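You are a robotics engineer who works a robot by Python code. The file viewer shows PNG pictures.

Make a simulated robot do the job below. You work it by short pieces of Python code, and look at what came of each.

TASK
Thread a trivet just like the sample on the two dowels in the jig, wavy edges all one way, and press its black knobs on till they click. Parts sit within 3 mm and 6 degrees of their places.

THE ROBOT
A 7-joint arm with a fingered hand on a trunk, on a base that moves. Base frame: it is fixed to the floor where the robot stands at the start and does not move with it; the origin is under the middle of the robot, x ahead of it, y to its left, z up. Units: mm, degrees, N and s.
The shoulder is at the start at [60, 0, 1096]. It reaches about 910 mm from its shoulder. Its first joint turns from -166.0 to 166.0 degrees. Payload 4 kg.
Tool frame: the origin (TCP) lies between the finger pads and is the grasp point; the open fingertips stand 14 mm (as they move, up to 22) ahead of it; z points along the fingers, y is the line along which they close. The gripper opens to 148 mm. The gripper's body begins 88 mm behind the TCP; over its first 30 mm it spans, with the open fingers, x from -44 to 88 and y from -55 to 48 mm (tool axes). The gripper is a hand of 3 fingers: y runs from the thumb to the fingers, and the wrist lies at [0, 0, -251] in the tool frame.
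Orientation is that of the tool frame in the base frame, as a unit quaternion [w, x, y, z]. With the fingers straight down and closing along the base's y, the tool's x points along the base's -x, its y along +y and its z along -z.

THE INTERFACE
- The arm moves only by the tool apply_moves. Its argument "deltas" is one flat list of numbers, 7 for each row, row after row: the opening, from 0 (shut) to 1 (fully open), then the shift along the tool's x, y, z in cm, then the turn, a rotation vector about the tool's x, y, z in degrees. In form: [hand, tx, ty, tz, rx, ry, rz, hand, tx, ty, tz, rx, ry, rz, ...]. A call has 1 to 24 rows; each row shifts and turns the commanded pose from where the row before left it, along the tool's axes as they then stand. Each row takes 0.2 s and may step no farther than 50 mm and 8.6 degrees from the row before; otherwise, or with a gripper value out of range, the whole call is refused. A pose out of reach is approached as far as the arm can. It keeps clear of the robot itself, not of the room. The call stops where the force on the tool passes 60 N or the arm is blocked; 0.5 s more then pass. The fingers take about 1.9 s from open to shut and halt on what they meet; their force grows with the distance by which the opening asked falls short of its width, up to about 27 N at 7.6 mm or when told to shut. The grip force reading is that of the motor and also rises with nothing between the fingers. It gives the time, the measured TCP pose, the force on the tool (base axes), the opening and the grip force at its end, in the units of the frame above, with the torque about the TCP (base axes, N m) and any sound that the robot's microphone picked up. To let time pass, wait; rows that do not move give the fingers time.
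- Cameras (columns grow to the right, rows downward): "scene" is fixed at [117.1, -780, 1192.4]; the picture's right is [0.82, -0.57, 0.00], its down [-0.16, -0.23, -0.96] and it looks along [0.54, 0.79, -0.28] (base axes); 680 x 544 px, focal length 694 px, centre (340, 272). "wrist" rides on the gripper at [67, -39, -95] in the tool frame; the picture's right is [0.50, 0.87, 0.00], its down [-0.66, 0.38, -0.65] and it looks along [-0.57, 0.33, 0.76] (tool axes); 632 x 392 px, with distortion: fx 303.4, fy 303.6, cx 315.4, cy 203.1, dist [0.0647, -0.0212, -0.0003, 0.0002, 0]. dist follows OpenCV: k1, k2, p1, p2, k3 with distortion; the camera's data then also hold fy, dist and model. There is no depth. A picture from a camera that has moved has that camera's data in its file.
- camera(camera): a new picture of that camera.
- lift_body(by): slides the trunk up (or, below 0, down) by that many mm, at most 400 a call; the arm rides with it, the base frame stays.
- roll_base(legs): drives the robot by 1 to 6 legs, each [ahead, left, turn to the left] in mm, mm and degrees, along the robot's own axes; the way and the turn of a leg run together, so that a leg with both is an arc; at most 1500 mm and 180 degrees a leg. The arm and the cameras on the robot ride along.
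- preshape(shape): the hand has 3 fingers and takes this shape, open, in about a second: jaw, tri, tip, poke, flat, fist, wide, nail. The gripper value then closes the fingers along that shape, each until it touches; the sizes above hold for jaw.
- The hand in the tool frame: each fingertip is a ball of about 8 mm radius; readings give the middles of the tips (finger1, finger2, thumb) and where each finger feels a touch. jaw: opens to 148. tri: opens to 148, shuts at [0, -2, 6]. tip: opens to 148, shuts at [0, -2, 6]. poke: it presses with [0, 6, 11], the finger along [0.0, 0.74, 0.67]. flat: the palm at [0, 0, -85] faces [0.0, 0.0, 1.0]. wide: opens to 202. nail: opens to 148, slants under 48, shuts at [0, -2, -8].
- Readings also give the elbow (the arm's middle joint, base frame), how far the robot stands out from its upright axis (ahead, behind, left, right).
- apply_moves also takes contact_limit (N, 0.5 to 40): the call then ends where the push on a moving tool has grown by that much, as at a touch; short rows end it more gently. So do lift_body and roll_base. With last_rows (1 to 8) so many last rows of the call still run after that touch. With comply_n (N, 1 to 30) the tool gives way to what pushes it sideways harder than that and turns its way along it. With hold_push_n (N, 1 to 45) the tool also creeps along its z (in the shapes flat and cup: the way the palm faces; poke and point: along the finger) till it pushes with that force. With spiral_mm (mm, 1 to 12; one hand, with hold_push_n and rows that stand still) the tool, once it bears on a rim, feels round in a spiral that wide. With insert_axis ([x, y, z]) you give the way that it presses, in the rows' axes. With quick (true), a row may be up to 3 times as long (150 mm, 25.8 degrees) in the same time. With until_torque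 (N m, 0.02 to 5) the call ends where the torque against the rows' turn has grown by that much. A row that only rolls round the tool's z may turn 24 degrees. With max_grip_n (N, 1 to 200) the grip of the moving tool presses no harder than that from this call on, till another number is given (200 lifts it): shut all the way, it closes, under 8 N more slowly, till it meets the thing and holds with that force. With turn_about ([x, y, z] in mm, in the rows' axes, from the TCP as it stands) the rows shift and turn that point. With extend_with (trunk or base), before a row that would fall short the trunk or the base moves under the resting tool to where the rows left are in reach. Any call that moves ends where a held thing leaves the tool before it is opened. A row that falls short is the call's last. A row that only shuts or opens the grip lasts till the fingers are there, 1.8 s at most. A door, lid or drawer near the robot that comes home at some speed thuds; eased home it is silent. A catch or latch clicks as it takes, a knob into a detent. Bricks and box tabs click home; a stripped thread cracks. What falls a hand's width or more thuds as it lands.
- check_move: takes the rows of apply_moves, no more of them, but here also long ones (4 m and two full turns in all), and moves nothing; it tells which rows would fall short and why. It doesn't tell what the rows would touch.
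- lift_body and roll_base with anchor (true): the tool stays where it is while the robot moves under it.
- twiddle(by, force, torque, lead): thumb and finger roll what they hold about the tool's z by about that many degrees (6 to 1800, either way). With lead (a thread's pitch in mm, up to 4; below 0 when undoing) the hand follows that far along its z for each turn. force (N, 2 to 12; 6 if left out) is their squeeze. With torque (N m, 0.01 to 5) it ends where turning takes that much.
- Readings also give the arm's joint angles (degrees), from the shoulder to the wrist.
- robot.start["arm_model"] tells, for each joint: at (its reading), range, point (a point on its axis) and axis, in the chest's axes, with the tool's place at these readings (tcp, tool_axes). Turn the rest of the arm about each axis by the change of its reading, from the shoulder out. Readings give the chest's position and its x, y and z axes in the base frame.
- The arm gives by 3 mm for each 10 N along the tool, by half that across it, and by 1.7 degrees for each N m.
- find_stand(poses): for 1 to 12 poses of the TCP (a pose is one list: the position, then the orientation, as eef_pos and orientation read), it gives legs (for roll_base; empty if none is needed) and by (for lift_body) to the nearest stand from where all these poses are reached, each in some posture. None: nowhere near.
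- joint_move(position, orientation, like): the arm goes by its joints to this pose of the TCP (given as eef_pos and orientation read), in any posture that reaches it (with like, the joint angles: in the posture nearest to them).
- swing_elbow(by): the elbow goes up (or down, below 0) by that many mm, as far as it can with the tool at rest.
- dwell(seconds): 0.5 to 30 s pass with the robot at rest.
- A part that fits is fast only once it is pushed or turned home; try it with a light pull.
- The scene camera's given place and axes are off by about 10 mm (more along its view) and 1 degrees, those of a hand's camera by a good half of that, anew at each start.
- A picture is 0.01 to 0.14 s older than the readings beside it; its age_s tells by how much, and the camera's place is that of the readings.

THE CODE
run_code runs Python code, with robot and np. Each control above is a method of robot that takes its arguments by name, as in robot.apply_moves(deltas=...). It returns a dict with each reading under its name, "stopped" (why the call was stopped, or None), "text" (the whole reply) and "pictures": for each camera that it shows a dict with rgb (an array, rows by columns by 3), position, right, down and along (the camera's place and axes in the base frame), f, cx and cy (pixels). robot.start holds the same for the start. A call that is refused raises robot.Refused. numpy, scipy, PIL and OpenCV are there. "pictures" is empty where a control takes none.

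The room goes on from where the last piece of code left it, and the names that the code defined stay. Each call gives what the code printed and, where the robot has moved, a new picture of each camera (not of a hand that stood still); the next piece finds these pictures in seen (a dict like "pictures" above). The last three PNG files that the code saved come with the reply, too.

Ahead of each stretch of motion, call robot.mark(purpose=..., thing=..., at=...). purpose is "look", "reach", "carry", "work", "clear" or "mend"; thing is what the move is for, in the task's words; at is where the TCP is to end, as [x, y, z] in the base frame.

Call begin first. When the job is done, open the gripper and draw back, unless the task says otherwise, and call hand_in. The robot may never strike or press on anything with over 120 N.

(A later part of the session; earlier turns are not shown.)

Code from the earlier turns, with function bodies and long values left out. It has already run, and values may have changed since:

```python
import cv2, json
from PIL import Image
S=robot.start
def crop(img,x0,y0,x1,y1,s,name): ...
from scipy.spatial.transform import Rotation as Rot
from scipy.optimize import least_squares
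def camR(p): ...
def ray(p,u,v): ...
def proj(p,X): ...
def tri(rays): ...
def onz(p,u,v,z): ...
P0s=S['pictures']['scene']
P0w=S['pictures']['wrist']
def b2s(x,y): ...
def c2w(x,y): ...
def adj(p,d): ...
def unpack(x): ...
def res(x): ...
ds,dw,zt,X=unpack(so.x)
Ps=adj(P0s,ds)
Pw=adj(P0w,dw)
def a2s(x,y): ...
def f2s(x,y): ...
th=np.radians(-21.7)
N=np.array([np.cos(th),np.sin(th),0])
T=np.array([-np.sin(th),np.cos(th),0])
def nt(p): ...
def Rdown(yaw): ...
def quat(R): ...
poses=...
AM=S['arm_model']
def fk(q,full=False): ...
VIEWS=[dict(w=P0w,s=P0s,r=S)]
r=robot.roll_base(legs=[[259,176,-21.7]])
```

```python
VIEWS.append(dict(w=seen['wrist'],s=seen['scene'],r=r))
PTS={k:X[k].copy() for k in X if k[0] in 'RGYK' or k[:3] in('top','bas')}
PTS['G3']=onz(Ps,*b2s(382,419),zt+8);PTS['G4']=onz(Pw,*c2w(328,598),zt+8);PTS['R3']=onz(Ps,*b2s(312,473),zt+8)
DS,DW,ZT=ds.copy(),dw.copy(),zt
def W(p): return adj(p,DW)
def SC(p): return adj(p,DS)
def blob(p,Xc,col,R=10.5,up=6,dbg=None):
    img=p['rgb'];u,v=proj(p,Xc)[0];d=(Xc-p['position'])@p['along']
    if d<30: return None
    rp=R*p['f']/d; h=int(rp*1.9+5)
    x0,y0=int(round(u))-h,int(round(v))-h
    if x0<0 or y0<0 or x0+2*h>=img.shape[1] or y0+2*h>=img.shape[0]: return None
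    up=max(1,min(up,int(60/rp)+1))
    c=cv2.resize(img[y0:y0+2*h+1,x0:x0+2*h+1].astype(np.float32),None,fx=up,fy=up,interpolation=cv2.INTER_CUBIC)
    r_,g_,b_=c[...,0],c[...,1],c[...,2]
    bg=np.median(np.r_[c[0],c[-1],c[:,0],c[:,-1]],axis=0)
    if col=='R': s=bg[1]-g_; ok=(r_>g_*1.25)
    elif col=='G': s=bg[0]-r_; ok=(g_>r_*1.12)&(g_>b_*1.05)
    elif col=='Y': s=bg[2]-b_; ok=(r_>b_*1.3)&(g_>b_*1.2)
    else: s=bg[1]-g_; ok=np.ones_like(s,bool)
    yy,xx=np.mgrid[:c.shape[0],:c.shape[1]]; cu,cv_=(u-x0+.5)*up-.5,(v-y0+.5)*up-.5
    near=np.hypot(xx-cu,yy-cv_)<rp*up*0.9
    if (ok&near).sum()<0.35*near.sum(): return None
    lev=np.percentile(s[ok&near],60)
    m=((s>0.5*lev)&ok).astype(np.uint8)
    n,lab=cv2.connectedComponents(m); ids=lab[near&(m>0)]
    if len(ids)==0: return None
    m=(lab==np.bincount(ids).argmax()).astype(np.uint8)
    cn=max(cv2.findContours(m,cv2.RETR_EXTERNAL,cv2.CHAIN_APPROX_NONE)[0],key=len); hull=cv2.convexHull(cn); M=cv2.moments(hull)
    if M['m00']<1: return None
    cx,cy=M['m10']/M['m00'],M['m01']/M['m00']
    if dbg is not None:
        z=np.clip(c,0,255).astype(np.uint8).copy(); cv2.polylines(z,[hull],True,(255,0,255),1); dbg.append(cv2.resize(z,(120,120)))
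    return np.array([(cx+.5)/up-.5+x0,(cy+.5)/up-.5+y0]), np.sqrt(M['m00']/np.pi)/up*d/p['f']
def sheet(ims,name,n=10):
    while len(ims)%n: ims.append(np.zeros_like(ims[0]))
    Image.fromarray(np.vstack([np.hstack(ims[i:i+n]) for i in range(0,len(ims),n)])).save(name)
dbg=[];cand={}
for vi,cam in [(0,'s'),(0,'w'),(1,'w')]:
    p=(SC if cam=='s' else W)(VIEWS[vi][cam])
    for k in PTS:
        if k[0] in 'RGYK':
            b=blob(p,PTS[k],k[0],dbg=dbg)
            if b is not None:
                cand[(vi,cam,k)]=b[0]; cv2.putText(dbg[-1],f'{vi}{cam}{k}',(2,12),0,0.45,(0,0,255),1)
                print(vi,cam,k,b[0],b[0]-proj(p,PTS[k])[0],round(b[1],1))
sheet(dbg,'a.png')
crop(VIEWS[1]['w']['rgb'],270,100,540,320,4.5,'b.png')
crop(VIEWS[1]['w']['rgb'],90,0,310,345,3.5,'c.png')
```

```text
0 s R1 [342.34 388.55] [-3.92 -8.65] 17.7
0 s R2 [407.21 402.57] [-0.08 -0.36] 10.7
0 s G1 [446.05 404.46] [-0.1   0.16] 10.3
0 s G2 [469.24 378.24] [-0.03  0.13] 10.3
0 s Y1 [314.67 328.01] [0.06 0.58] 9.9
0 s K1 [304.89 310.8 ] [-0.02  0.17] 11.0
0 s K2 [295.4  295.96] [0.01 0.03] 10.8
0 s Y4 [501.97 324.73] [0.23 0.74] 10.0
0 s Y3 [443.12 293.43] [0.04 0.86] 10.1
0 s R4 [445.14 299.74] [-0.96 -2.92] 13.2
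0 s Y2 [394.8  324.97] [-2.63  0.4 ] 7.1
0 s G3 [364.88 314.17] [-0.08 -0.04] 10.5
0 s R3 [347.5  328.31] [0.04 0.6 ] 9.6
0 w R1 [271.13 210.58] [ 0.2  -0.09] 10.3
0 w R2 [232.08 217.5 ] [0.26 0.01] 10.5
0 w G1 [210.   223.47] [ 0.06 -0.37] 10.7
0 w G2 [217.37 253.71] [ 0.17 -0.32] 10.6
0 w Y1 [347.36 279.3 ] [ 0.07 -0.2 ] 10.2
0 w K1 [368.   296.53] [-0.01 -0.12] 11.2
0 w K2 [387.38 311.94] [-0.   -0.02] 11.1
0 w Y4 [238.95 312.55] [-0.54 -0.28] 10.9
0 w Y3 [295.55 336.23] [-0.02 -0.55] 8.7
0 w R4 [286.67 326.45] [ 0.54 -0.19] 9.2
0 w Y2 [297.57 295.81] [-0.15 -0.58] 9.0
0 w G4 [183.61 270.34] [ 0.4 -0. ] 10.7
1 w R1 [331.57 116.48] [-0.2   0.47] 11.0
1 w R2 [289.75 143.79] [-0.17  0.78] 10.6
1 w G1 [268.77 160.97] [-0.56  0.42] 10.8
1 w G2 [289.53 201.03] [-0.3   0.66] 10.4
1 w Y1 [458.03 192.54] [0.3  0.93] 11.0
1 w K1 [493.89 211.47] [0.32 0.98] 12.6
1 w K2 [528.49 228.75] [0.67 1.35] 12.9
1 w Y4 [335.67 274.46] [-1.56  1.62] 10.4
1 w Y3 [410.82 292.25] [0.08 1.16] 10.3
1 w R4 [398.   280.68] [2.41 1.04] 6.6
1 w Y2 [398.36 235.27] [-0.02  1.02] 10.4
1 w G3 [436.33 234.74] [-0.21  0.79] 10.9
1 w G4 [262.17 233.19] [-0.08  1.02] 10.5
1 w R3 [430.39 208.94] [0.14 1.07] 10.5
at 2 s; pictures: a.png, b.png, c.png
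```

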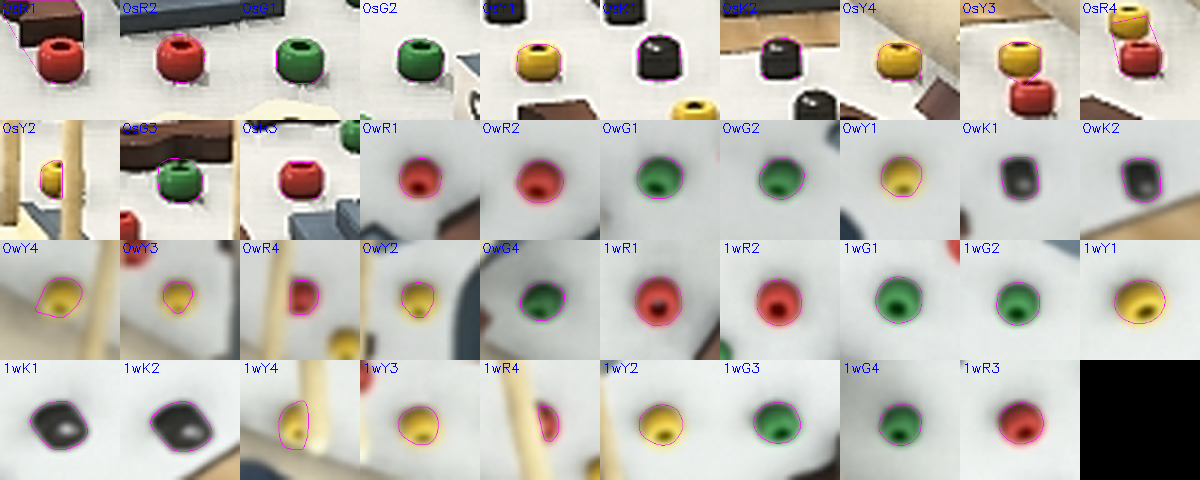

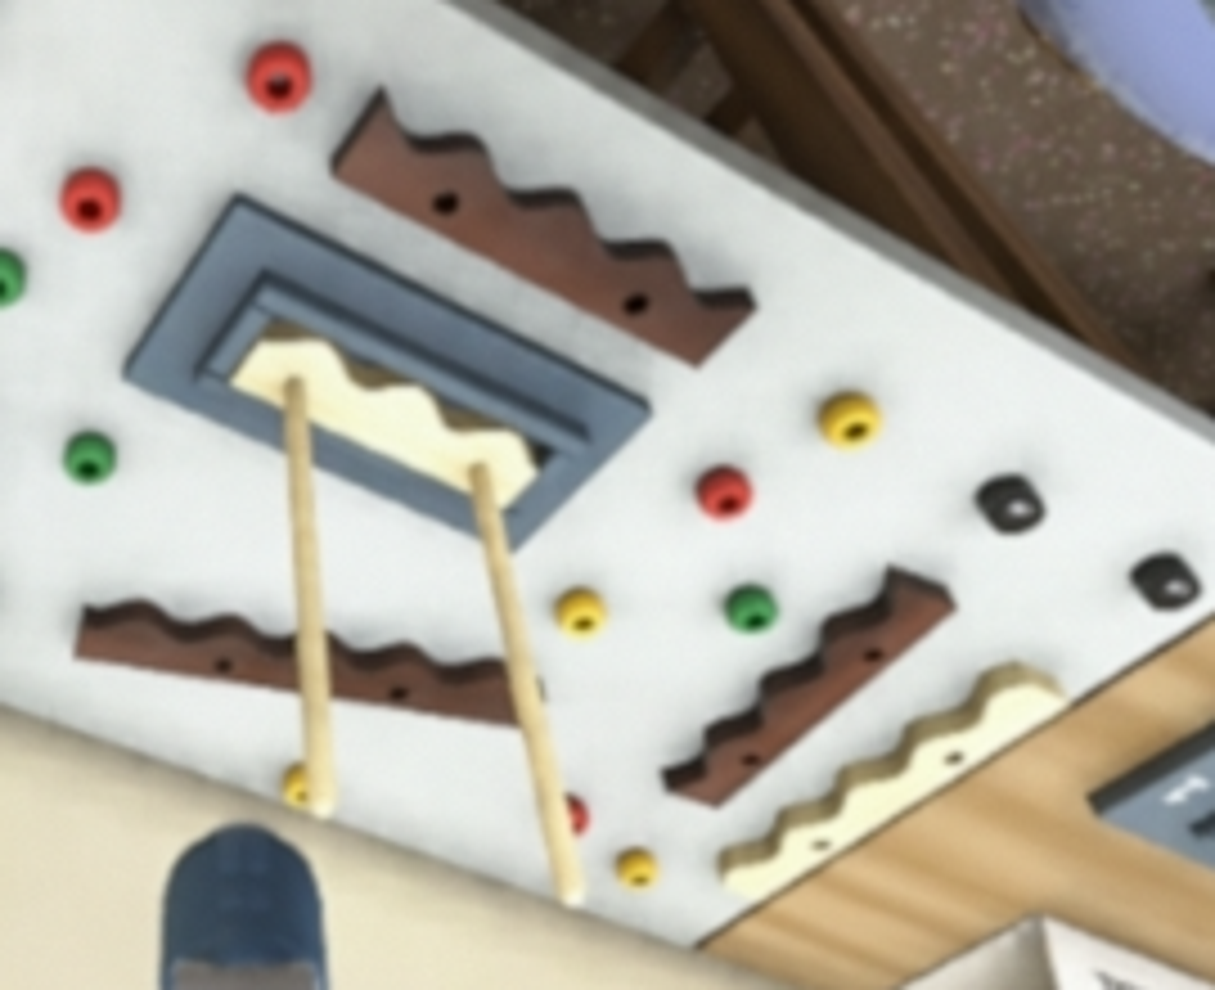

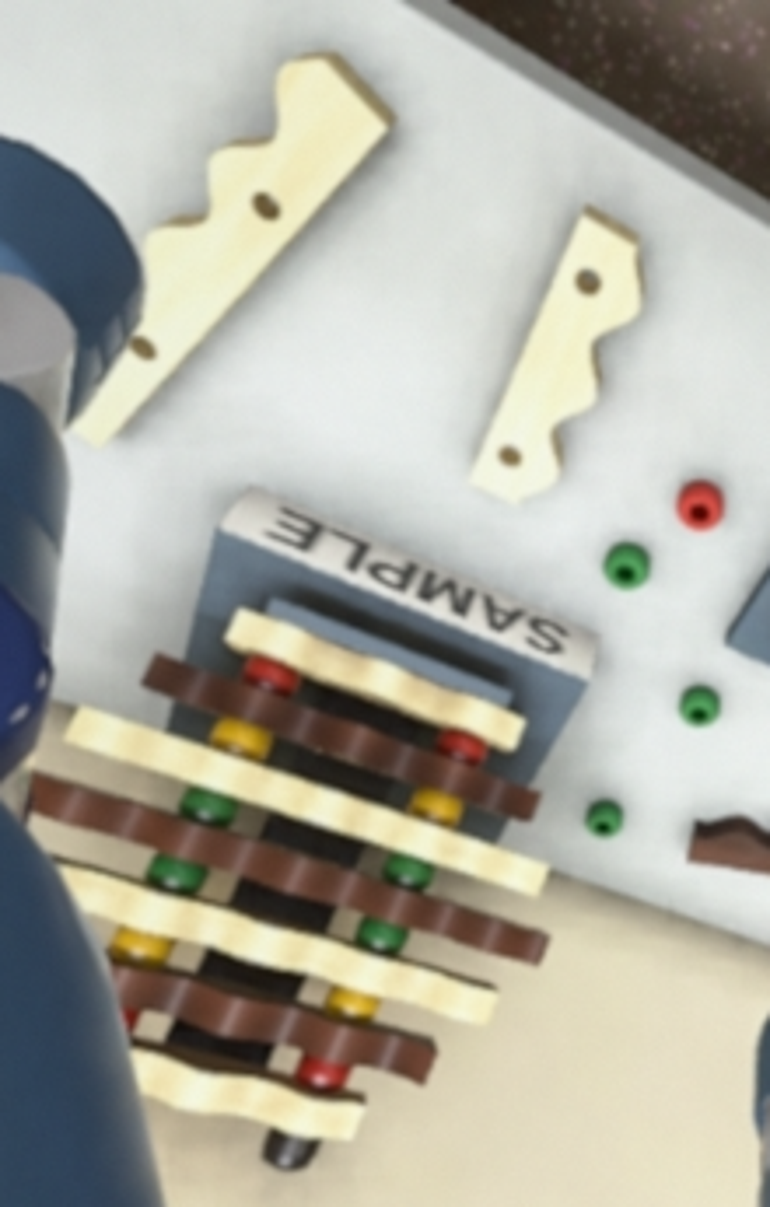

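```python
OBS={}
bad={(0,'s','R1'),(0,'s','R4'),(0,'s','Y2'),(0,'s','Y3'),(0,'w','Y4'),(0,'w','R4'),(0,'w','Y3'),(0,'w','Y2'),(1,'w','Y4'),(1,'w','R4')}
for k,v in cand.items():
    if k not in bad: OBS[k]=(v,0.3 if k[2][0]!='K' else 0.5)
def cz(x0,y0,s): return lambda x,y: np.array([x0+(x+.5)/s-.5,y0+(y+.5)/s-.5])
B0=cz(270,210,4);C0=cz(90,100,3.5);A0=cz(340,400,4);F0=cz(280,270,6);B1=cz(270,100,4.5);C1=cz(90,0,3.5)
man={(0,'s'):{'R1':B0(307,750),'R4':B0(706,373),'Y3':B0(694,332),'topA':B0(533,70),'topB':B0(459,30),'baseA':B0(521,595),'baseB':B0(451,512),
 'DMn0':B0(279,640),'DMn1':B0(228,553),'DL0':B0(871,526),'DL1':B0(733,462),'LLn0':A0(387,333),'LLn1':A0(735,360),'LS0':A0(134,138),'LS1':A0(415,106),'LLf0':F0(463,101),'DMf0':F0(430,187),'DMf1':F0(685,161)},
 (0,'w'):{'topA':C0(529,866),'topB':C0(658,928),'baseA':C0(592,549),'baseB':C0(688,616),'DMn0':C0(712,477),'DMn1':C0(804,550),'DL0':C0(496,671),'DL1':C0(604,709),'LLn0':C0(208,138),'LS0':C0(461,262),'LS1':C0(350,345),'LLf0':C0(916,807),'R4':C0(688,795),'Y4':C0(524,747)},
 (1,'w'):{'topA':B1(322,806),'topB':B1(571,895),'baseA':B1(295,385),'baseB':B1(478,471),'DMn0':B1(446,203),'DMn1':B1(636,304),'DL0':B1(223,665),'DL1':B1(399,693),'DMf0':B1(874,655),'DMf1':B1(751,761),'LLf0':B1(954,758),'LLf1':B1(822,845),'LLn0':C1(266,206),'LLn1':C1(143,348),'LS0':C1(588,282),'LS1':C1(510,456)}}
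for (vi,cam),d in man.items():
    for k,uv in d.items():
        OBS[(vi,cam,k)]=(uv,0.8 if k[:3] in('top','bas') or k[0] in 'RY' else 0.4)
        if k not in PTS: PTS[k]=onz((SC if cam=='s' else W)(VIEWS[vi][cam]),*uv,zt+14)
SLATS=['DMn','DMf','DL','LLn','LLf','LS']
def BA(verbose=True):
    global DS,DW,ZT,HS,DV
    ks=sorted({k[2] for k in OBS}); wv=sorted({k[0] for k in OBS if k[1]=='w'})
    grp={}
    for (vi,cam,k),(uv,sg) in OBS.items(): grp.setdefault((vi,cam),[]).append((ks.index(k),uv,sg))
    grp={g:(np.array([a[0] for a in l]),np.array([a[1] for a in l]),np.array([a[2] for a in l])) for g,l in grp.items()}
    n0=14+6*len(wv)
    def rs(x,det=False):
        ds,dw,zt,hs=x[:6],x[6:12],x[12],x[13]; dv=x[14:n0].reshape(-1,6); Xs=x[n0:].reshape(-1,3); D=dict(zip(ks,Xs))
        r=[ds[:2]/8,ds[2:3]/15,ds[3:]/0.8,dw[:3]/4,dw[3:]/0.5,[(hs-14)/1.5],(dv/np.array([.4,.4,.4,.06,.06,.06])).ravel()]; out={}
        for (vi,cam),(ix,uv,sg) in grp.items():
            p=adj(VIEWS[vi][cam],ds if cam=='s' else dw+dv[wv.index(vi)])
            e=proj(p,Xs[ix])-uv; en=(e/sg[:,None]); nn=np.linalg.norm(en,axis=1,keepdims=True); r.append((en/np.sqrt(np.sqrt(1+(nn/2)**2))).ravel())
            if det: out.update({(vi,cam,ks[i]):ee for i,ee in zip(ix,e)})
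        for k in ks:
            if k[0] in 'RGY': r.append([(D[k][2]-zt-8)/0.15])
            elif k[0]=='K': r.append([(D[k][2]-zt-9)/1.])
            elif k[:-1] in SLATS:
                r.append([(D[k][2]-zt-hs)/0.2])
                if k[-1]=='0' and k[:-1]+'1' in D: r.append([(np.linalg.norm(D[k]-D[k[:-1]+'1'])-80)/1.0])
        for s in 'AB': r.append((D['top'+s]-D['base'+s])[:2]/1.5)
        r.append([(D['topA'][2]-D['topB'][2])/0.2,(D['baseA'][2]-D['baseB'][2])/0.2])
        return out if det else np.concatenate(r)
    x0=np.r_[DS,DW,ZT,14,np.zeros(6*len(wv)),np.concatenate([PTS[k] for k in ks])]
    so=least_squares(rs,x0,method='lm'); x=so.x; DS,DW,ZT,HS=x[:6].copy(),x[6:12].copy(),x[12],x[13]; DV=dict(zip(wv,x[14:n0].reshape(-1,6)))
    sd=np.sqrt(np.diag(np.linalg.inv(so.jac.T@so.jac)))
    for k,v in zip(ks,x[n0:].reshape(-1,3)): PTS[k]=v.copy()
    print('cost',round(so.cost,1),'n',len(OBS),'DS',DS,'DW',DW,'+-',sd[6:12],'ZT',round(ZT,2),round(sd[12],2),'HS',round(HS,2))
    if verbose:
        for i,k in enumerate(ks): print(k,PTS[k],nt(PTS[k])[:2],sd[n0+3*i:n0+3*i+3])
    print('big',{k:v for k,v in rs(x,True).items() if np.linalg.norm(v)>2.5*OBS[k][1]})
BA()
for s in SLATS: print(s,np.linalg.norm(PTS[s+'0']-PTS[s+'1']))
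```

```text
cost 11.7 n 77 DS [-5.83 -4.35 -9.11  0.94 -0.    0.06] DW [-1.53 -1.79  0.06 -0.11 -0.5  -0.32] +- [2.94 3.25 3.38 0.14 0.25 0.27] ZT 819.64 4.26 HS 14.83
DL0 [ 825.12 -121.38  834.48] [811.52 192.31] [4.13 4.18 4.23]
DL1 [831.84 -41.68 834.47] [788.3  268.85] [4.41 4.37 4.22]
DMf0 [774.58 150.32 834.48] [664.1  426.07] [5.25 5.22 4.23]
DMf1 [851.73 128.78 834.48] [743.75 434.57] [5.25 5.22 4.22]
DMn0 [588.24 -84.33 834.5 ] [577.74 139.15] [3.63 3.69 4.23]
DMn1 [617.11  -9.9  834.47] [577.04 218.98] [3.99 3.96 4.22]
G1 [ 643.17 -229.47  827.64] [682.44  24.6 ] [3.12 3.23 4.26]
G2 [ 720.55 -190.17  827.63] [739.8   89.73] [3.46 3.57 4.26]
G3 [761.98  93.42 827.67] [673.44 368.54] [4.84 4.84 4.26]
G4 [ 809.74 -234.76  827.65] [839.15  81.28] [3.69 3.76 4.26]
K1 [689.24 165.34 828.55] [579.26 408.46] [5.11 5.19 4.33]
K2 [719.47 246.51 828.6 ] [577.33 495.06] [5.64 5.78 4.34]
LLf0 [834.28 216.16 834.47] [695.23 509.32] [5.79 5.7  4.23]
LLf1 [909.4  188.07 834.48] [775.41 510.99] [5.78 5.72 4.22]
LLn0 [ 511.8  -356.85  834.46] [ 607.48 -142.32] [2.51 2.57 4.22]
LLn1 [ 570.65 -411.25  834.48] [ 682.27 -171.11] [2.47 2.64 4.22]
LS0 [ 519.72 -247.62  834.44] [574.44 -37.9 ] [2.86 2.89 4.22]
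LS1 [ 593.86 -277.68  834.5 ] [654.45 -38.42] [2.85 2.96 4.22]
R1 [ 556.27 -145.43  827.65] [570.62  70.56] [3.29 3.34 4.26]
R2 [ 607.94 -199.56  827.67] [638.64  39.36] [3.16 3.24 4.26]
R3 [700.67  56.79 827.62] [630.02 311.84] [4.49 4.52 4.26]
R4 [917.46  64.54 827.64] [828.58 399.19] [5.66 5.54 4.26]
Y1 [658.83  87.12 827.62] [579.93 324.55] [4.55 4.58 4.26]
Y2 [774.61  23.69 827.64] [710.96 308.42] [4.58 4.54 4.26]
Y3 [953.84 111.72 827.65] [844.93 456.48] [5.72 5.48 4.26]
Y4 [911.68 -70.25 827.64] [873.05 271.82] [4.72 4.75 4.26]
baseA [ 660.27 -121.3   846.72] [658.33 131.43] [3.71 3.72 4.34]
baseB [689.06 -46.93 846.72] [657.58 211.18] [4.11 4.1  4.34]
topA [ 660.2  -121.22 1022.01] [658.24 131.48] [3.72 3.66 3.91]
topB [ 688.78  -46.81 1021.99] [657.27 211.18] [4.13 4.04 3.91]
big {}
DMn 79.83201865878986
DMf 80.1040390829371
DL 79.9831735293481
LLn 80.13494749911108
LLf 80.20187341996467
LS 80.00759481278335
at 2 s; pictures: none, as the robot has not moved
```

```python
from scipy.spatial.transform import Slerp
YAW0=-21.0
def P(n,t,z): return n*N+t*T+np.array([0,0,z])
def Ry(rel): return Rdown(YAW0+rel)
CAMT=np.array([67,-39,-95.])
def qR(q): return Rot.from_quat([q[1],q[2],q[3],q[0]]).as_matrix()
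def pose(r): return np.array(r['eef_pos'],float),qR(r['orientation'])
ST=dict(r=r,cmd=None,g=1.0)
def rows_from(p0,R0,seq):
    out=[]
    for p,R,g in seq:
        out+=[float(g)]+list(map(float,R0.T@(p-p0)/10))+list(map(float,Rot.from_matrix(R0.T@R).as_rotvec(degrees=True))); p0,R0=p,R
    return out
def plan(p0,R0,wps,R1,g0,g1,v=42,w=8.0,rad=40,rspan=(0,1),gspan=(0,0.7),nmin=2,ease=True):
    pts=[p0]+[np.array(a,float) for a in wps]; dense=[pts[0]]
    for i in range(1,len(pts)-1):
        a,b,c=pts[i-1],pts[i],pts[i+1]; la,lc=np.linalg.norm(a-b),np.linalg.norm(c-b)
        rr=rad[i-1] if hasattr(rad,'__len__') else rad
        s=b+(a-b)/la*min(rr,la*(0.5 if i>1 else 0.8)); e=b+(c-b)/lc*min(rr,lc*(0.5 if i<len(pts)-2 else 0.8))
        dense+=[(1-u)**2*s+2*u*(1-u)*b+u*u*e for u in np.linspace(0,1,12)]
    dense=np.array(dense+[pts[-1]]); L=np.r_[0,np.cumsum(np.linalg.norm(np.diff(dense,axis=0),axis=1)+1e-9)]
    rv=Rot.from_matrix(R0.T@R1).as_rotvec()
    for n in range(nmin,120):
        wt=np.ones(n)
        if ease and n>=3: wt[0]=0.55;wt[-1]=0.35
        if ease and n>=6: wt[0]=0.4;wt[1]=0.8;wt[-2]=0.65;wt[-1]=0.25
        u=np.cumsum(wt)/wt.sum(); ur=np.clip((u-rspan[0])/(rspan[1]-rspan[0]),0,1)
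        if np.diff(np.r_[0,u]).max()*L[-1]<=v and np.diff(np.r_[0,ur]).max()*np.degrees(np.linalg.norm(rv))<=w: break
    ug=np.clip((u-gspan[0])/(gspan[1]-gspan[0]),0,1)
    return [(np.array([np.interp(a*L[-1],L,dense[:,j]) for j in range(3)]),R0@Rot.from_rotvec(rv*b).as_matrix(),g0+(g1-g0)*c) for a,b,c in zip(u,ur,ug)]
def short(r):
    p,R=pose(r); e=Rot.from_matrix(R@Ry(0).T).as_rotvec(degrees=True)
    print(f"t={r['t']} ntz={nt(p)} rot(n,t,z)={np.array([e@N,e@T,e[2]])} F={nt(np.array(r['force']))} gap={r['finger_gap']} gf={r['finger_force']} stop={r['stopped']}")
    for l in r['text'].split('\n'):
        if l.split(':')[0] not in ('t','eef_pos','orientation','force','moment','finger_gap','finger_force','shape','elbow','trunk travel left (down, up)','robot x, y, heading','stands out','chest position','chest axes'): print('   ',l)
def run(seq,**kw):
    p0,R0=pose(ST['r']); d=rows_from(p0,R0,seq); n=len(seq); k=-(-n//24); per=-(-n//k)
    for i in range(0,n,per):
        r=robot.apply_moves(deltas=d[7*i:7*(i+per)],**kw)
        if r['stopped']: break
    ST['r']=r; ST['g']=seq[-1][2]; short(r); print('    miss',nt(pose(r)[0]-seq[-1][0]),'rows',n); return r
def go(wps,R1=None,g=None,kw={},**k):
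    p0,R0=pose(ST['r']); R1=R0 if R1 is None else R1; g=ST['g'] if g is None else g/148
    return run(plan(p0,R0,wps,R1,ST['g'],g,**k),**kw)
def chk(wps,R1,**k):
    p0,R0=pose(ST['r']); print(robot.check_move(deltas=rows_from(p0,R0,plan(p0,R0,wps,R1,ST['g'],ST['g'],**k)))['text'])
def snap(scene=True):
    v=dict(w=robot.camera(camera='wrist')['pictures']['wrist'],r=ST['r'])
    if scene: v['s']=robot.camera(camera='scene')['pictures']['scene']
    VIEWS.append(v); return len(VIEWS)-1
chk([P(555,60,1040),P(570,70,900),P(570,70,835)],Ry(0))
robot.mark(purpose="reach",thing="first red bead",at=list(PTS['R1']+[0,0,8]))
r=go([P(555,58,1030)],Ry(55),g=60)
print(snap(), r['pictures'].keys())
```

```text
every row is in reach
fingertips at the last pose, as now bent (base frame): [[620.0, -93.0, 829.0], [569.0, -226.0, 829.0], [480.0, -116.0, 829.0]]
t=4.2 ntz=[ 554.85   56.99 1030.  ] rot(n,t,z)=[-0.03 -0.26 55.21] F=[-0.48  0.13  0.3 ] gap=64.9 gf=1.6 stop=None
    fingertips: [[32.2, 18.5, 5.6], [-32.0, 18.2, 5.5], [-0.2, -42.1, 5.7]]
    joint angles: [-2.8, -1.1, -32.8, 125.5, -0.6, 55.3, -85.5]
    joints allow a turn about the tool's z of: [250.0, -80.0]
    miss [-0.15 -1.01  0.  ] rows 7
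2 dict_keys([])
at 4 s; pictures: scene, wrist
```

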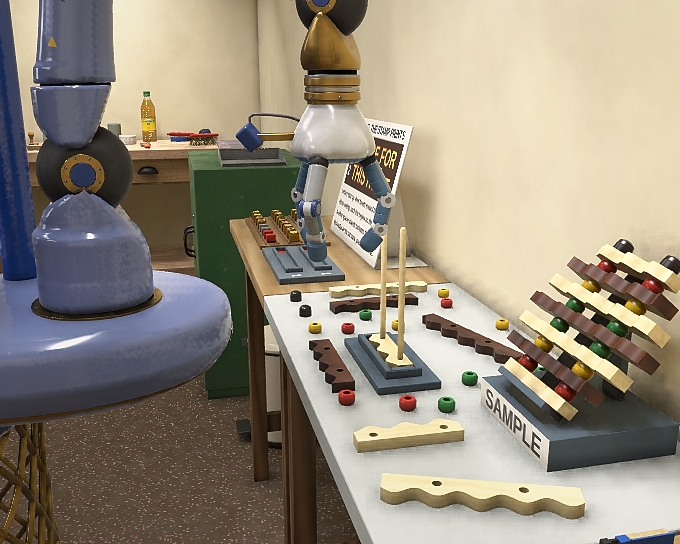

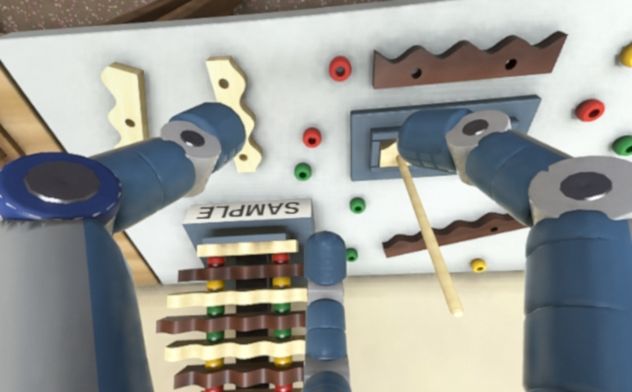

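```python
VIEWS[2]=dict(w=seen['wrist'],s=seen['scene'],r=ST['r'])
def hole(p,Xc,R=4.8,dbg=None):
    img=p['rgb'];u,v=proj(p,Xc)[0];d=(Xc-p['position'])@p['along']
    if d<30: return None
    rp=R*p['f']/d; h=int(rp*2.0+4); x0,y0=int(round(u))-h,int(round(v))-h
    if x0<0 or y0<0 or x0+2*h>=img.shape[1] or y0+2*h>=img.shape[0]: return None
    up=6; c=cv2.resize(img[y0:y0+2*h+1,x0:x0+2*h+1].astype(np.float32),None,fx=up,fy=up,interpolation=cv2.INTER_CUBIC); s=c[...,0]
    yy,xx=np.mgrid[:c.shape[0],:c.shape[1]]; rr=np.hypot(xx-((u-x0+.5)*up-.5),yy-((v-y0+.5)*up-.5))/up
    lo=np.percentile(s[rr<rp+1],25); hi=np.percentile(s[rr<rp*1.8+1],70)
    if hi-lo<12: return None
    m=(s<(lo+hi)/2).astype(np.uint8); n,lab=cv2.connectedComponents(m); ids=lab[(rr<rp)&(m>0)]
    if len(ids)==0: return None
    m=(lab==np.bincount(ids).argmax()).astype(np.uint8)
    cn=max(cv2.findContours(m,cv2.RETR_EXTERNAL,cv2.CHAIN_APPROX_NONE)[0],key=len); hull=cv2.convexHull(cn); M=cv2.moments(hull)
    if M['m00']<1: return None
    if dbg is not None:
        z=np.clip(c,0,255).astype(np.uint8).copy(); cv2.polylines(z,[hull],True,(255,0,255),1); dbg.append(cv2.resize(z,(120,120)))
    a=np.linspace(0,2*np.pi,24,endpoint=False); ref=cv2.contourArea(proj(p,Xc+np.c_[np.cos(a),np.sin(a),0*a]).astype(np.float32))
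    return np.array([(M['m10']/M['m00']+.5)/up-.5+x0,(M['m01']/M['m00']+.5)/up-.5+y0]), np.sqrt(M['m00']/up/up/ref)
GONE=set()
def detect(vi,name='a.png'):
    p=W(VIEWS[vi]['w']);dbg=[];out={}
    for k in PTS:
        if k in GONE or k[:-1] in GONE: continue
        b=blob(p,PTS[k],k[0],dbg=dbg) if k[0] in 'RGYK' else hole(p,PTS[k],dbg=dbg) if k[:-1] in SLATS else None
        if b is not None:
            out[k]=b[0]; cv2.putText(dbg[-1],k,(2,12),0,0.45,(0,0,255),1); print(k,b[0],b[0]-proj(p,PTS[k])[0],round(b[1],1))
    if dbg: sheet(dbg,name)
    return out
c2=detect(2)
w=VIEWS[2]['w']['rgb']
crop(w,390,140,500,330,6,'b.png')
crop(VIEWS[2]['s']['rgb'],365,210,425,270,14,'c.png')
print(proj(W(VIEWS[2]['w']),[PTS['topA'],PTS['baseA']]))
```

```text
R1 [339.66  68.47] [4.23 0.21] 11.5
R2 [311.64 137.07] [3.23 0.1 ] 10.8
G1 [302.49 171.04] [3.18 0.03] 10.7
G2 [357.09 204.73] [2.88 0.19] 10.5
Y4 [477.73 265.7 ] [3.56 1.7 ] 12.3
G4 [350.76 254.28] [2.72 0.16] 10.1
R3 [589.35 109.86] [4.63 0.68] 12.8
DMn0 [416.54  73.26] [4.49 0.62] 4.5
DMn1 [510.63  63.85] [4.65 0.61] 4.3
DL0 [422.96 242.87] [-5.06  0.48] 13.9
DL1 [493.59 228.83] [2.76 0.28] 5.0
LLn0 [129.56 122.49] [ 3.27 -0.09] 4.4
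LS0 [223.23  83.19] [ 3.98 -0.13] 4.5
LS1 [242.81 156.92] [ 3.   -0.05] 4.5
[[451.4  310.82]
 [396.28 156.89]]
at 4 s; pictures: a.png, b.png, c.png
```

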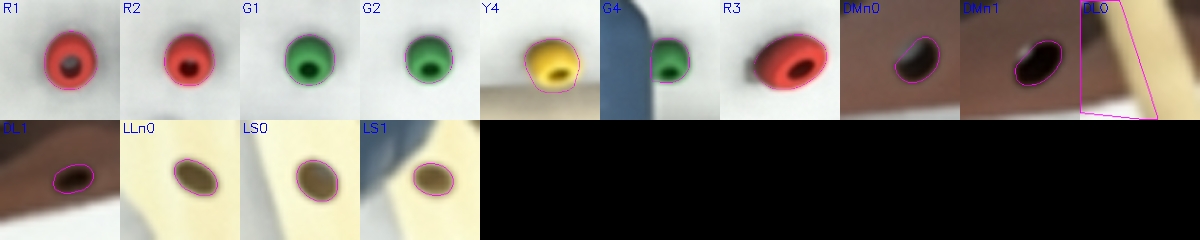

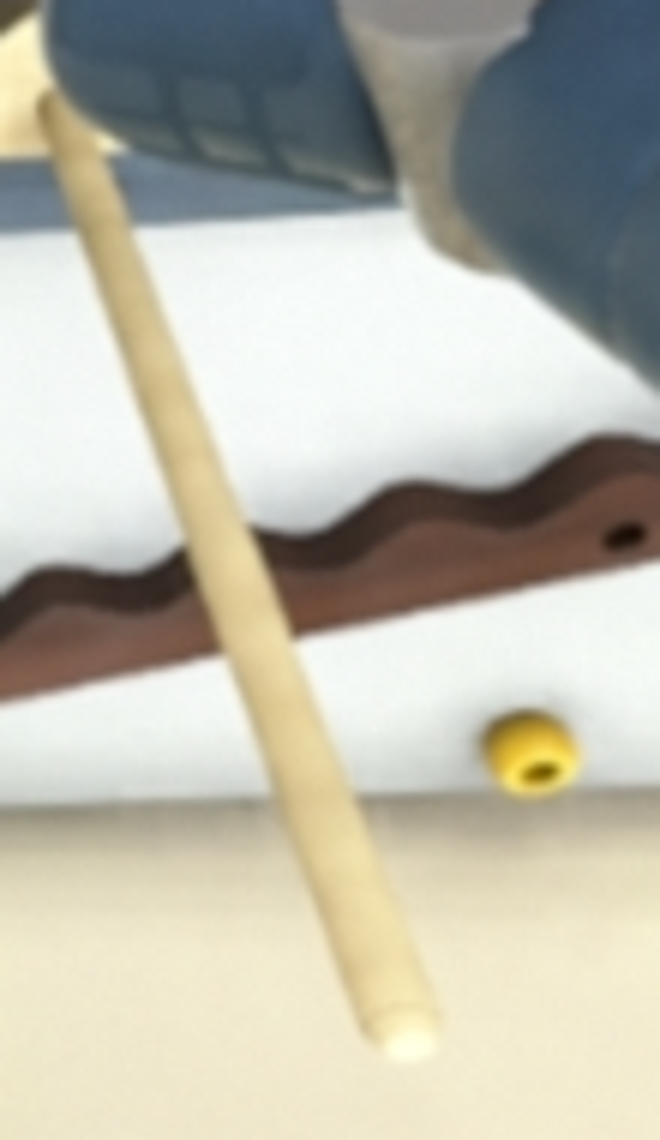

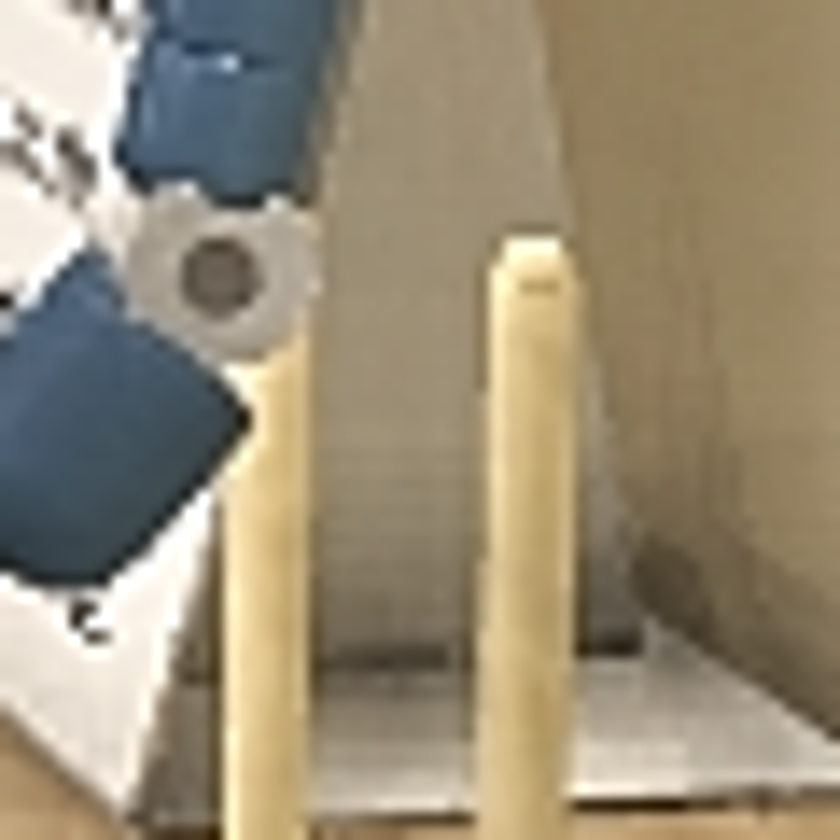

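```python
for k in ['R1','R2','G1','G2','R3','DL1','LLn0','LS0','LS1']: OBS[(2,'w',k)]=(c2[k],0.35)
OBS[(2,'w','DMn0')]=(c2['DMn0']+[-0.3,-0.3],0.5);OBS[(2,'w','DMn1')]=(c2['DMn1']+[-0.3,-0.3],0.5)
B2=cz(390,140,6)
OBS[(2,'w','Y4')]=(B2(532,753),0.4);OBS[(2,'w','topA')]=(B2(408,1043),0.5);OBS[(2,'w','baseA')]=(B2(62,112),1.0)
OBS[(0,'s','topA')]=(cz(365,210,14)(533,243),0.4)
BA()
print('wall',[nt(onz(W(VIEWS[2]['w']),*p,ZT)) for p in [B2(10,806),B2(640,792),(130,287)]])
```

```text
cost 18.5 n 91 DS [-5.98 -4.88 -6.47  0.99  0.31  0.07] DW [-2.39  1.42  2.89 -0.21 -0.65 -0.14] +- [1.62 2.68 2.97 0.1  0.21 0.22] ZT 820.16 3.85 HS 14.84
DL0 [ 830.93 -122.61  835.03] [817.38 193.32] [2.46 2.41 3.84]
DL1 [837.8  -43.06 835.01] [794.35 269.77] [2.64 2.52 3.84]
DMf0 [781.89 149.76 835.  ] [671.11 428.25] [3.32 3.18 3.84]
DMf1 [859.06 127.92 835.01] [750.88 436.49] [3.33 3.29 3.83]
DMn0 [593.82 -84.68 835.03] [583.05 140.89] [1.93 1.72 3.84]
DMn1 [623.01 -10.44 835.01] [582.72 220.66] [2.26 1.98 3.83]
G1 [ 648.08 -229.95  828.15] [687.17  25.98] [1.51 1.45 3.85]
G2 [ 725.77 -191.    828.16] [744.96  90.89] [1.82 1.78 3.85]
G3 [768.88  92.74 828.19] [680.1  370.46] [2.98 2.82 3.85]
G4 [ 814.97 -236.06  828.16] [844.5  82. ] [2.18 2.07 3.85]
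K1 [696.38 165.05 829.03] [586.   410.84] [3.3  3.07 3.93]
K2 [727.17 246.38 829.06] [584.54 497.78] [3.74 3.58 3.94]
LLf0 [842.17 215.61 835.  ] [702.77 511.72] [3.77 3.62 3.84]
LLf1 [917.26 187.23 835.01] [783.03 513.12] [3.76 3.81 3.84]
LLn0 [ 515.93 -356.77  834.98] [ 611.28 -140.73] [1.04 0.98 3.83]
LLn1 [ 574.59 -411.37  834.99] [ 685.98 -169.76] [1.13 1.09 3.83]
LS0 [ 524.42 -247.49  834.94] [578.77 -36.05] [1.28 1.14 3.83]
LS1 [ 598.34 -278.04  835.04] [658.74 -37.1 ] [1.28 1.23 3.83]
R1 [ 561.61 -145.52  828.15] [575.61  72.45] [1.65 1.45 3.85]
R2 [ 612.9  -199.99  828.19] [643.41  40.8 ] [1.53 1.41 3.85]
R3 [707.35  56.33 828.13] [636.39 313.88] [2.67 2.42 3.85]
R4 [924.78  63.44 828.16] [835.79 400.87] [4.06 3.83 3.85]
Y1 [665.45  86.74 828.14] [586.22 326.64] [2.76 2.46 3.85]
Y2 [781.14  22.82 828.16] [717.34 310.03] [2.79 2.61 3.85]
Y3 [961.58 110.54 828.16] [852.56 458.25] [3.75 3.63 3.85]
Y4 [919.97 -70.11 828.14] [880.69 275.01] [2.88 2.8  3.85]
baseA [ 665.54 -122.14  847.94] [663.53 132.59] [2.08 1.85 3.93]
baseB [694.01 -48.27 847.95] [662.68 211.75] [2.5  2.25 3.93]
topA [ 664.89 -122.   1023.74] [662.88 132.49] [2.01 1.8  3.68]
topB [ 693.25  -48.33 1023.68] [661.99 211.42] [2.48 2.21 3.69]
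big {}
wall [array([909.1 , 149.34, 820.16]), array([911.12, 313.49, 820.16]), array([ 913.65, -295.41,  820.16])]
at 4 s; pictures: none, as the robot has not moved
```

```python
b=nt(PTS['R1'])
r=go([P(b[0],b[1],930),P(b[0],b[1],868)],Ry(-30),g=34,rspan=(0,0.9))
```

```text
t=7.3 ntz=[574.73  72.22 867.3 ] rot(n,t,z)=[ -0.29   0.19 -30.35] F=[-0.47 -0.72  0.3 ] gap=35.7 gf=0.0 stop=None
    fingertips: [[22.0, 11.4, 7.0], [-22.1, 12.9, 5.9], [-0.5, -25.0, 6.5]]
    joint angles: [-2.0, 24.8, -31.0, 133.1, 26.8, 27.9, -21.1]
    joints allow a turn about the tool's z of: [230.0, -240.0]
    miss [-0.89 -0.23 -0.7 ] rows 14
at 7 s; pictures: scene, wrist
```

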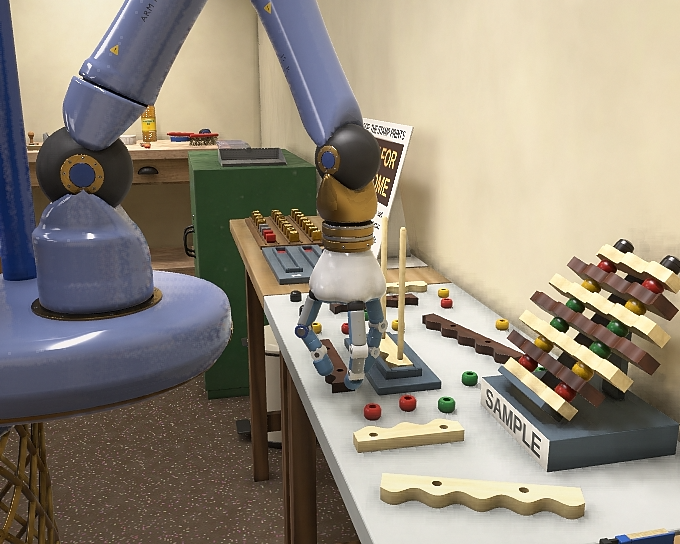

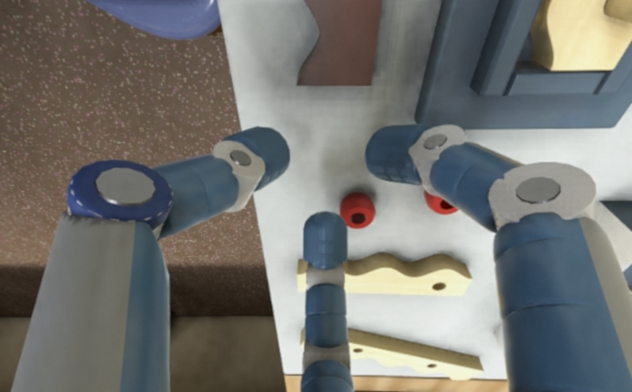

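```python
print(ST['r']['text'])
VIEWS.append(dict(w=seen['wrist'],s=seen['scene'],r=ST['r'])); vi=len(VIEWS)-1
PTS['R1b']=onz(W(seen['wrist']),357.5,210,ZT+8); GONE.add('R1'); print(nt(PTS['R1b']), nt(onz(SC(seen['scene']),372,411,ZT+8)))
c3=detect(vi)
print(blob(SC(seen['scene']),PTS['R1b'],'R'))
crop(seen['scene']['rgb'],280,280,480,460,5,'b.png')
crop(seen['wrist']['rgb'],270,170,500,392,4.5,'c.png')
```

```text
t: 7.3
eef_pos: [560.7, -145.4, 867.3]
orientation: [0.0, 0.944, 0.331, -0.003]
force: [-0.7, -0.5, 0.3]
moment: [0.04, -0.01, 0.01]
finger_gap: 35.7
finger_force: 0.0
shape: jaw
fingertips: [[22.0, 11.4, 7.0], [-22.1, 12.9, 5.9], [-0.5, -25.0, 6.5]]
joint angles: [-2.0, 24.8, -31.0, 133.1, 26.8, 27.9, -21.1]
elbow: [495.0, 25.8, 1387.9]
joints allow a turn about the tool's z of: [230.0, -240.0]
trunk travel left (down, up): [-531.0, 59.0]
robot x, y, heading: [286.9, 121.2, -21.7]
stands out: [417.0, 324.0, 312.0, 322.0]
chest position: [284.5, 121.8, 1095.8]
chest axes: [[0.9293, -0.3693, 0.0], [0.3693, 0.9293, 0.0], [0.0, 0.0, 1.0]]
[595.59  28.51 828.16] [596.22  29.61 828.16]
DMn1 [336.91 104.98] [12.75 -6.76] 9.3
LLn0 [357.4  350.04] [-1.16  0.89] 4.9
LLn1 [431.37 365.4 ] [-0.89  1.01] 5.0
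LS0 [325.78 292.15] [-0.63  9.32] 12.6
LS1 [438.55 286.05] [-1.21  0.07] 4.6
(array([371.95, 411.34]), np.float64(10.566862969208794))
at 7 s; pictures: a.png, b.png, c.png
```

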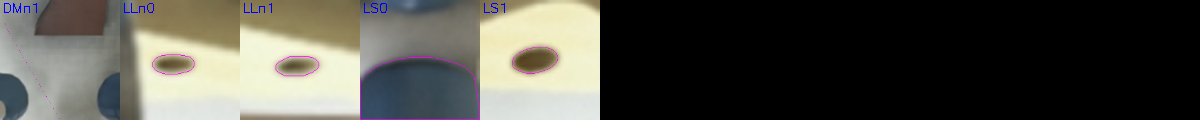

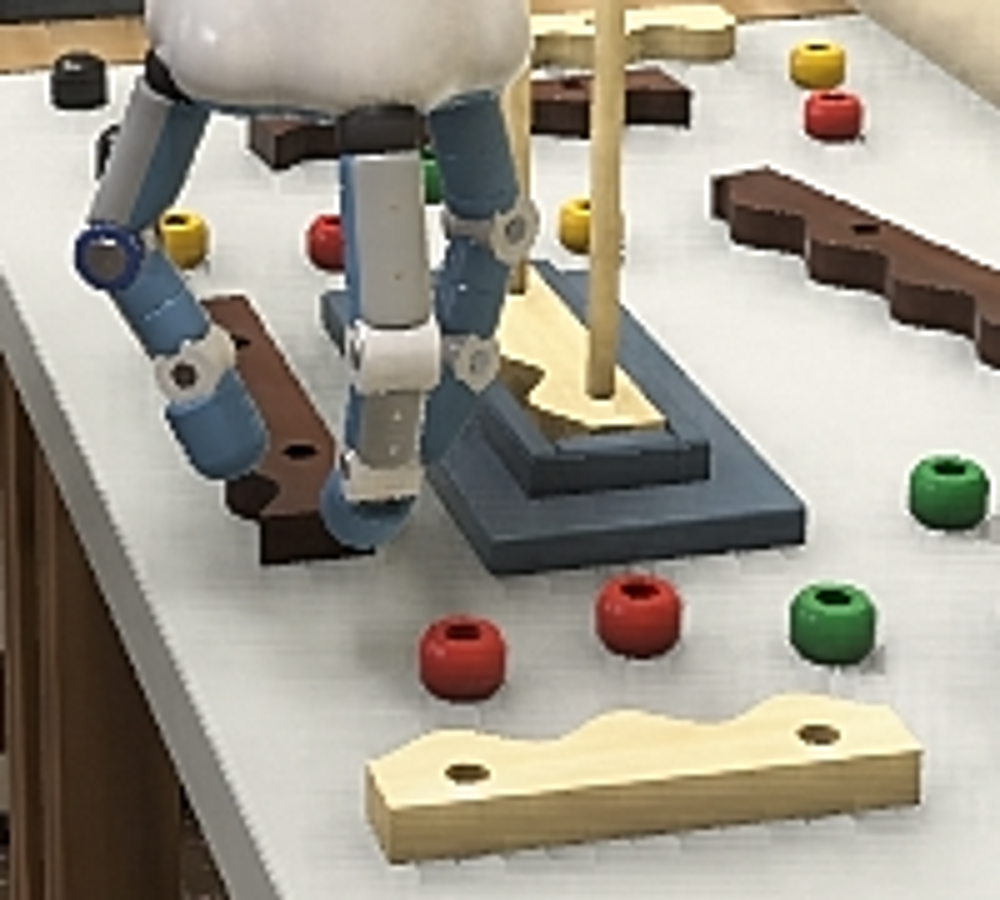

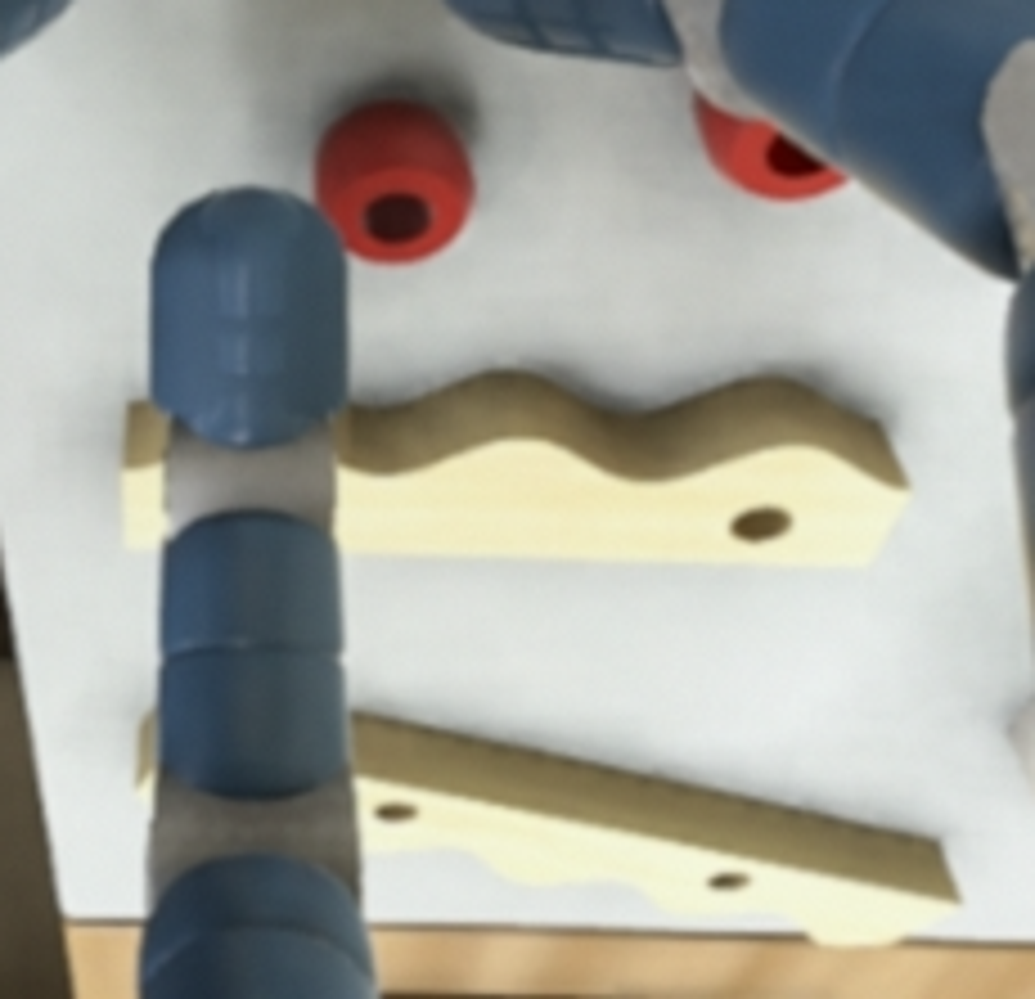

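```python
B3=cz(270,170,4.5)
OBS[(3,'w','R1b')]=(B3(395,181),0.4); OBS[(3,'s','R1b')]=(np.array([371.95,411.34]),0.3)
for k in ['LLn0','LLn1','LS1']: OBS[(3,'w',k)]=(c3[k],0.35)
# fingertip balls seen by the scene camera as extra ties (printed as a check only)
for vi in (0,1,2,3):
    p,R=pose(VIEWS[vi]['r']); print(vi,proj(SC(VIEWS[vi]['s']),p+np.array(VIEWS[vi]['r']['fingertips'])@R.T).ravel(), proj(W(VIEWS[vi]['w']),p+np.array(VIEWS[vi]['r']['fingertips'])@R.T).ravel())
BA()
def draw(p,pts,name,box=None,s=3,rad=None,col=(255,0,255)):
    x0,y0,x1,y1=box or (0,0,p['rgb'].shape[1],p['rgb'].shape[0])
    im=cv2.resize(np.ascontiguousarray(p['rgb'][y0:y1,x0:x1]),None,fx=s,fy=s,interpolation=cv2.INTER_CUBIC)
    for Xp in pts:
        Xp=np.atleast_2d(Xp); uv=((proj(p,Xp)-[x0,y0]+.5)*s-.5)
        if len(uv)==1: cv2.drawMarker(im,tuple(map(int,np.round(uv[0]))),col,cv2.MARKER_CROSS,9,1)
        else: cv2.polylines(im,[np.round(uv*16).astype(np.int32)],False,col,1,cv2.LINE_AA,4)
    Image.fromarray(im).save(name)
def circ(c,R,ax=(0,0,1)):
    ax=np.array(ax,float);ax/=np.linalg.norm(ax); u=np.cross(ax,[1,0.1,0.03]);u/=np.linalg.norm(u);v=np.cross(ax,u); a=np.linspace(0,2*np.pi,49)
    return c+R*(np.outer(np.cos(a),u)+np.outer(np.sin(a),v))
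def tips(r):
    p,R=pose(r); return p+np.array(r['fingertips'])@R.T
pw=W(VIEWS[3]['w']); b=PTS['R1b']
draw(pw,[circ(t,8,t-pw['position']) for t in tips(ST['r'])]+[circ(b+[0,0,8],4.5),circ(b+[0,0,3],10.5),circ(b-[0,0,3],10.5)],'a.png',(220,100,460,300),5)
ps=SC(VIEWS[3]['s'])
draw(ps,[circ(t,8,t-ps['position']) for t in tips(ST['r'])]+[circ(b+[0,0,8],4.5),circ(b+[0,0,3],10.5),circ(b-[0,0,3],10.5)],'b.png',(290,330,430,430),8)
```

```text
0 [-14.76 174.14 159.51 162.65 124.56 185.85] [562.4   73.94 322.85 294.45  99.19  69.61]
1 [198.85 152.66 334.58 149.92 285.24 164.47] [561.95  74.94 323.23 293.63 100.93  70.78]
2 [312.09 238.86 364.28 243.09 317.7  252.89] [413.28 138.54 322.   241.81 221.48 133.1 ]
3 [359.41 367.29 350.99 380.56 325.83 370.38] [378.83 157.29 323.71 229.27 268.61 160.71]
cost 20.3 n 96 DS [-5.09 -4.9  -5.61  0.98  0.21  0.07] DW [-2.2   1.48  2.83 -0.14 -0.62 -0.2 ] +- [0.89 2.43 2.75 0.09 0.15 0.16] ZT 820.2 3.69 HS 14.92
DL0 [ 829.96 -122.14  835.14] [816.3  193.39] [1.34 1.3  3.69]
DL1 [836.68 -42.64 835.12] [793.16 269.74] [1.33 1.3  3.69]
DMf0 [780.6  149.85 835.13] [669.88 427.85] [1.79 1.63 3.69]
DMf1 [857.72 128.1  835.13] [749.57 436.17] [1.83 1.77 3.69]
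DMn0 [593.25 -84.41 835.15] [582.42 140.92] [0.8  0.66 3.69]
DMn1 [622.32 -10.2  835.12] [581.99 220.63] [0.99 0.78 3.68]
G1 [ 647.64 -229.51  828.2 ] [686.6   26.21] [0.71 0.71 3.69]
G2 [ 725.17 -190.5   828.21] [744.21  91.13] [0.87 0.9  3.69]
G3 [767.81  92.99 828.23] [679.02 370.3 ] [1.55 1.39 3.69]
G4 [ 814.33 -235.46  828.21] [843.68  82.33] [1.34 1.19 3.69]
K1 [695.31 165.16 829.09] [584.97 410.55] [1.9  1.72 3.78]
K2 [725.91 246.38 829.13] [583.37 497.32] [2.22 2.08 3.79]
LLf0 [840.63 215.6  835.12] [701.34 511.15] [2.12 1.86 3.69]
LLf1 [915.7  187.33 835.13] [781.54 512.63] [2.2  2.12 3.69]
LLn0 [ 515.67 -356.46  835.15] [ 610.92 -140.53] [0.7  0.7  3.68]
LLn1 [ 574.33 -411.02  835.18] [ 685.6  -169.53] [0.86 0.83 3.68]
LS0 [ 524.11 -247.21  835.06] [578.37 -35.91] [0.57 0.57 3.68]
LS1 [ 598.05 -277.54  835.06] [658.28 -36.74] [0.59 0.66 3.68]
R1 [ 561.16 -145.23  828.2 ] [575.09  72.55] [0.64 0.55 3.69]
R1b [ 564.28 -193.26  828.2 ] [595.75  29.08] [0.57 0.64 3.69]
R2 [ 612.47 -199.62  828.24] [642.87  40.99] [0.65 0.63 3.69]
R3 [706.48  56.6  828.18] [635.49 313.81] [1.23 1.07 3.69]
R4 [923.43  63.82 828.21] [834.39 400.73] [2.95 2.68 3.69]
Y1 [664.55  86.94 828.18] [585.31 326.5 ] [1.34 1.08 3.69]
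Y2 [780.15  23.15 828.2 ] [716.3  309.97] [1.5  1.32 3.69]
Y3 [960.04 110.85 828.21] [851.02 457.96] [2.21 2.   3.69]
Y4 [918.73 -69.59 828.19] [879.35 275.04] [1.59 1.58 3.7 ]
baseA [ 665.   -121.75  847.94] [662.89 132.76] [1.21 0.95 3.8 ]
baseB [693.33 -47.89 847.94] [661.9  211.86] [1.53 1.31 3.8 ]
topA [ 664.42 -121.62 1023.69] [662.3  132.66] [1.1  0.8  3.65]
topB [ 692.58  -47.95 1023.63] [661.23 211.52] [1.52 1.24 3.66]
big {}
at 7 s; pictures: a.png, b.png
```

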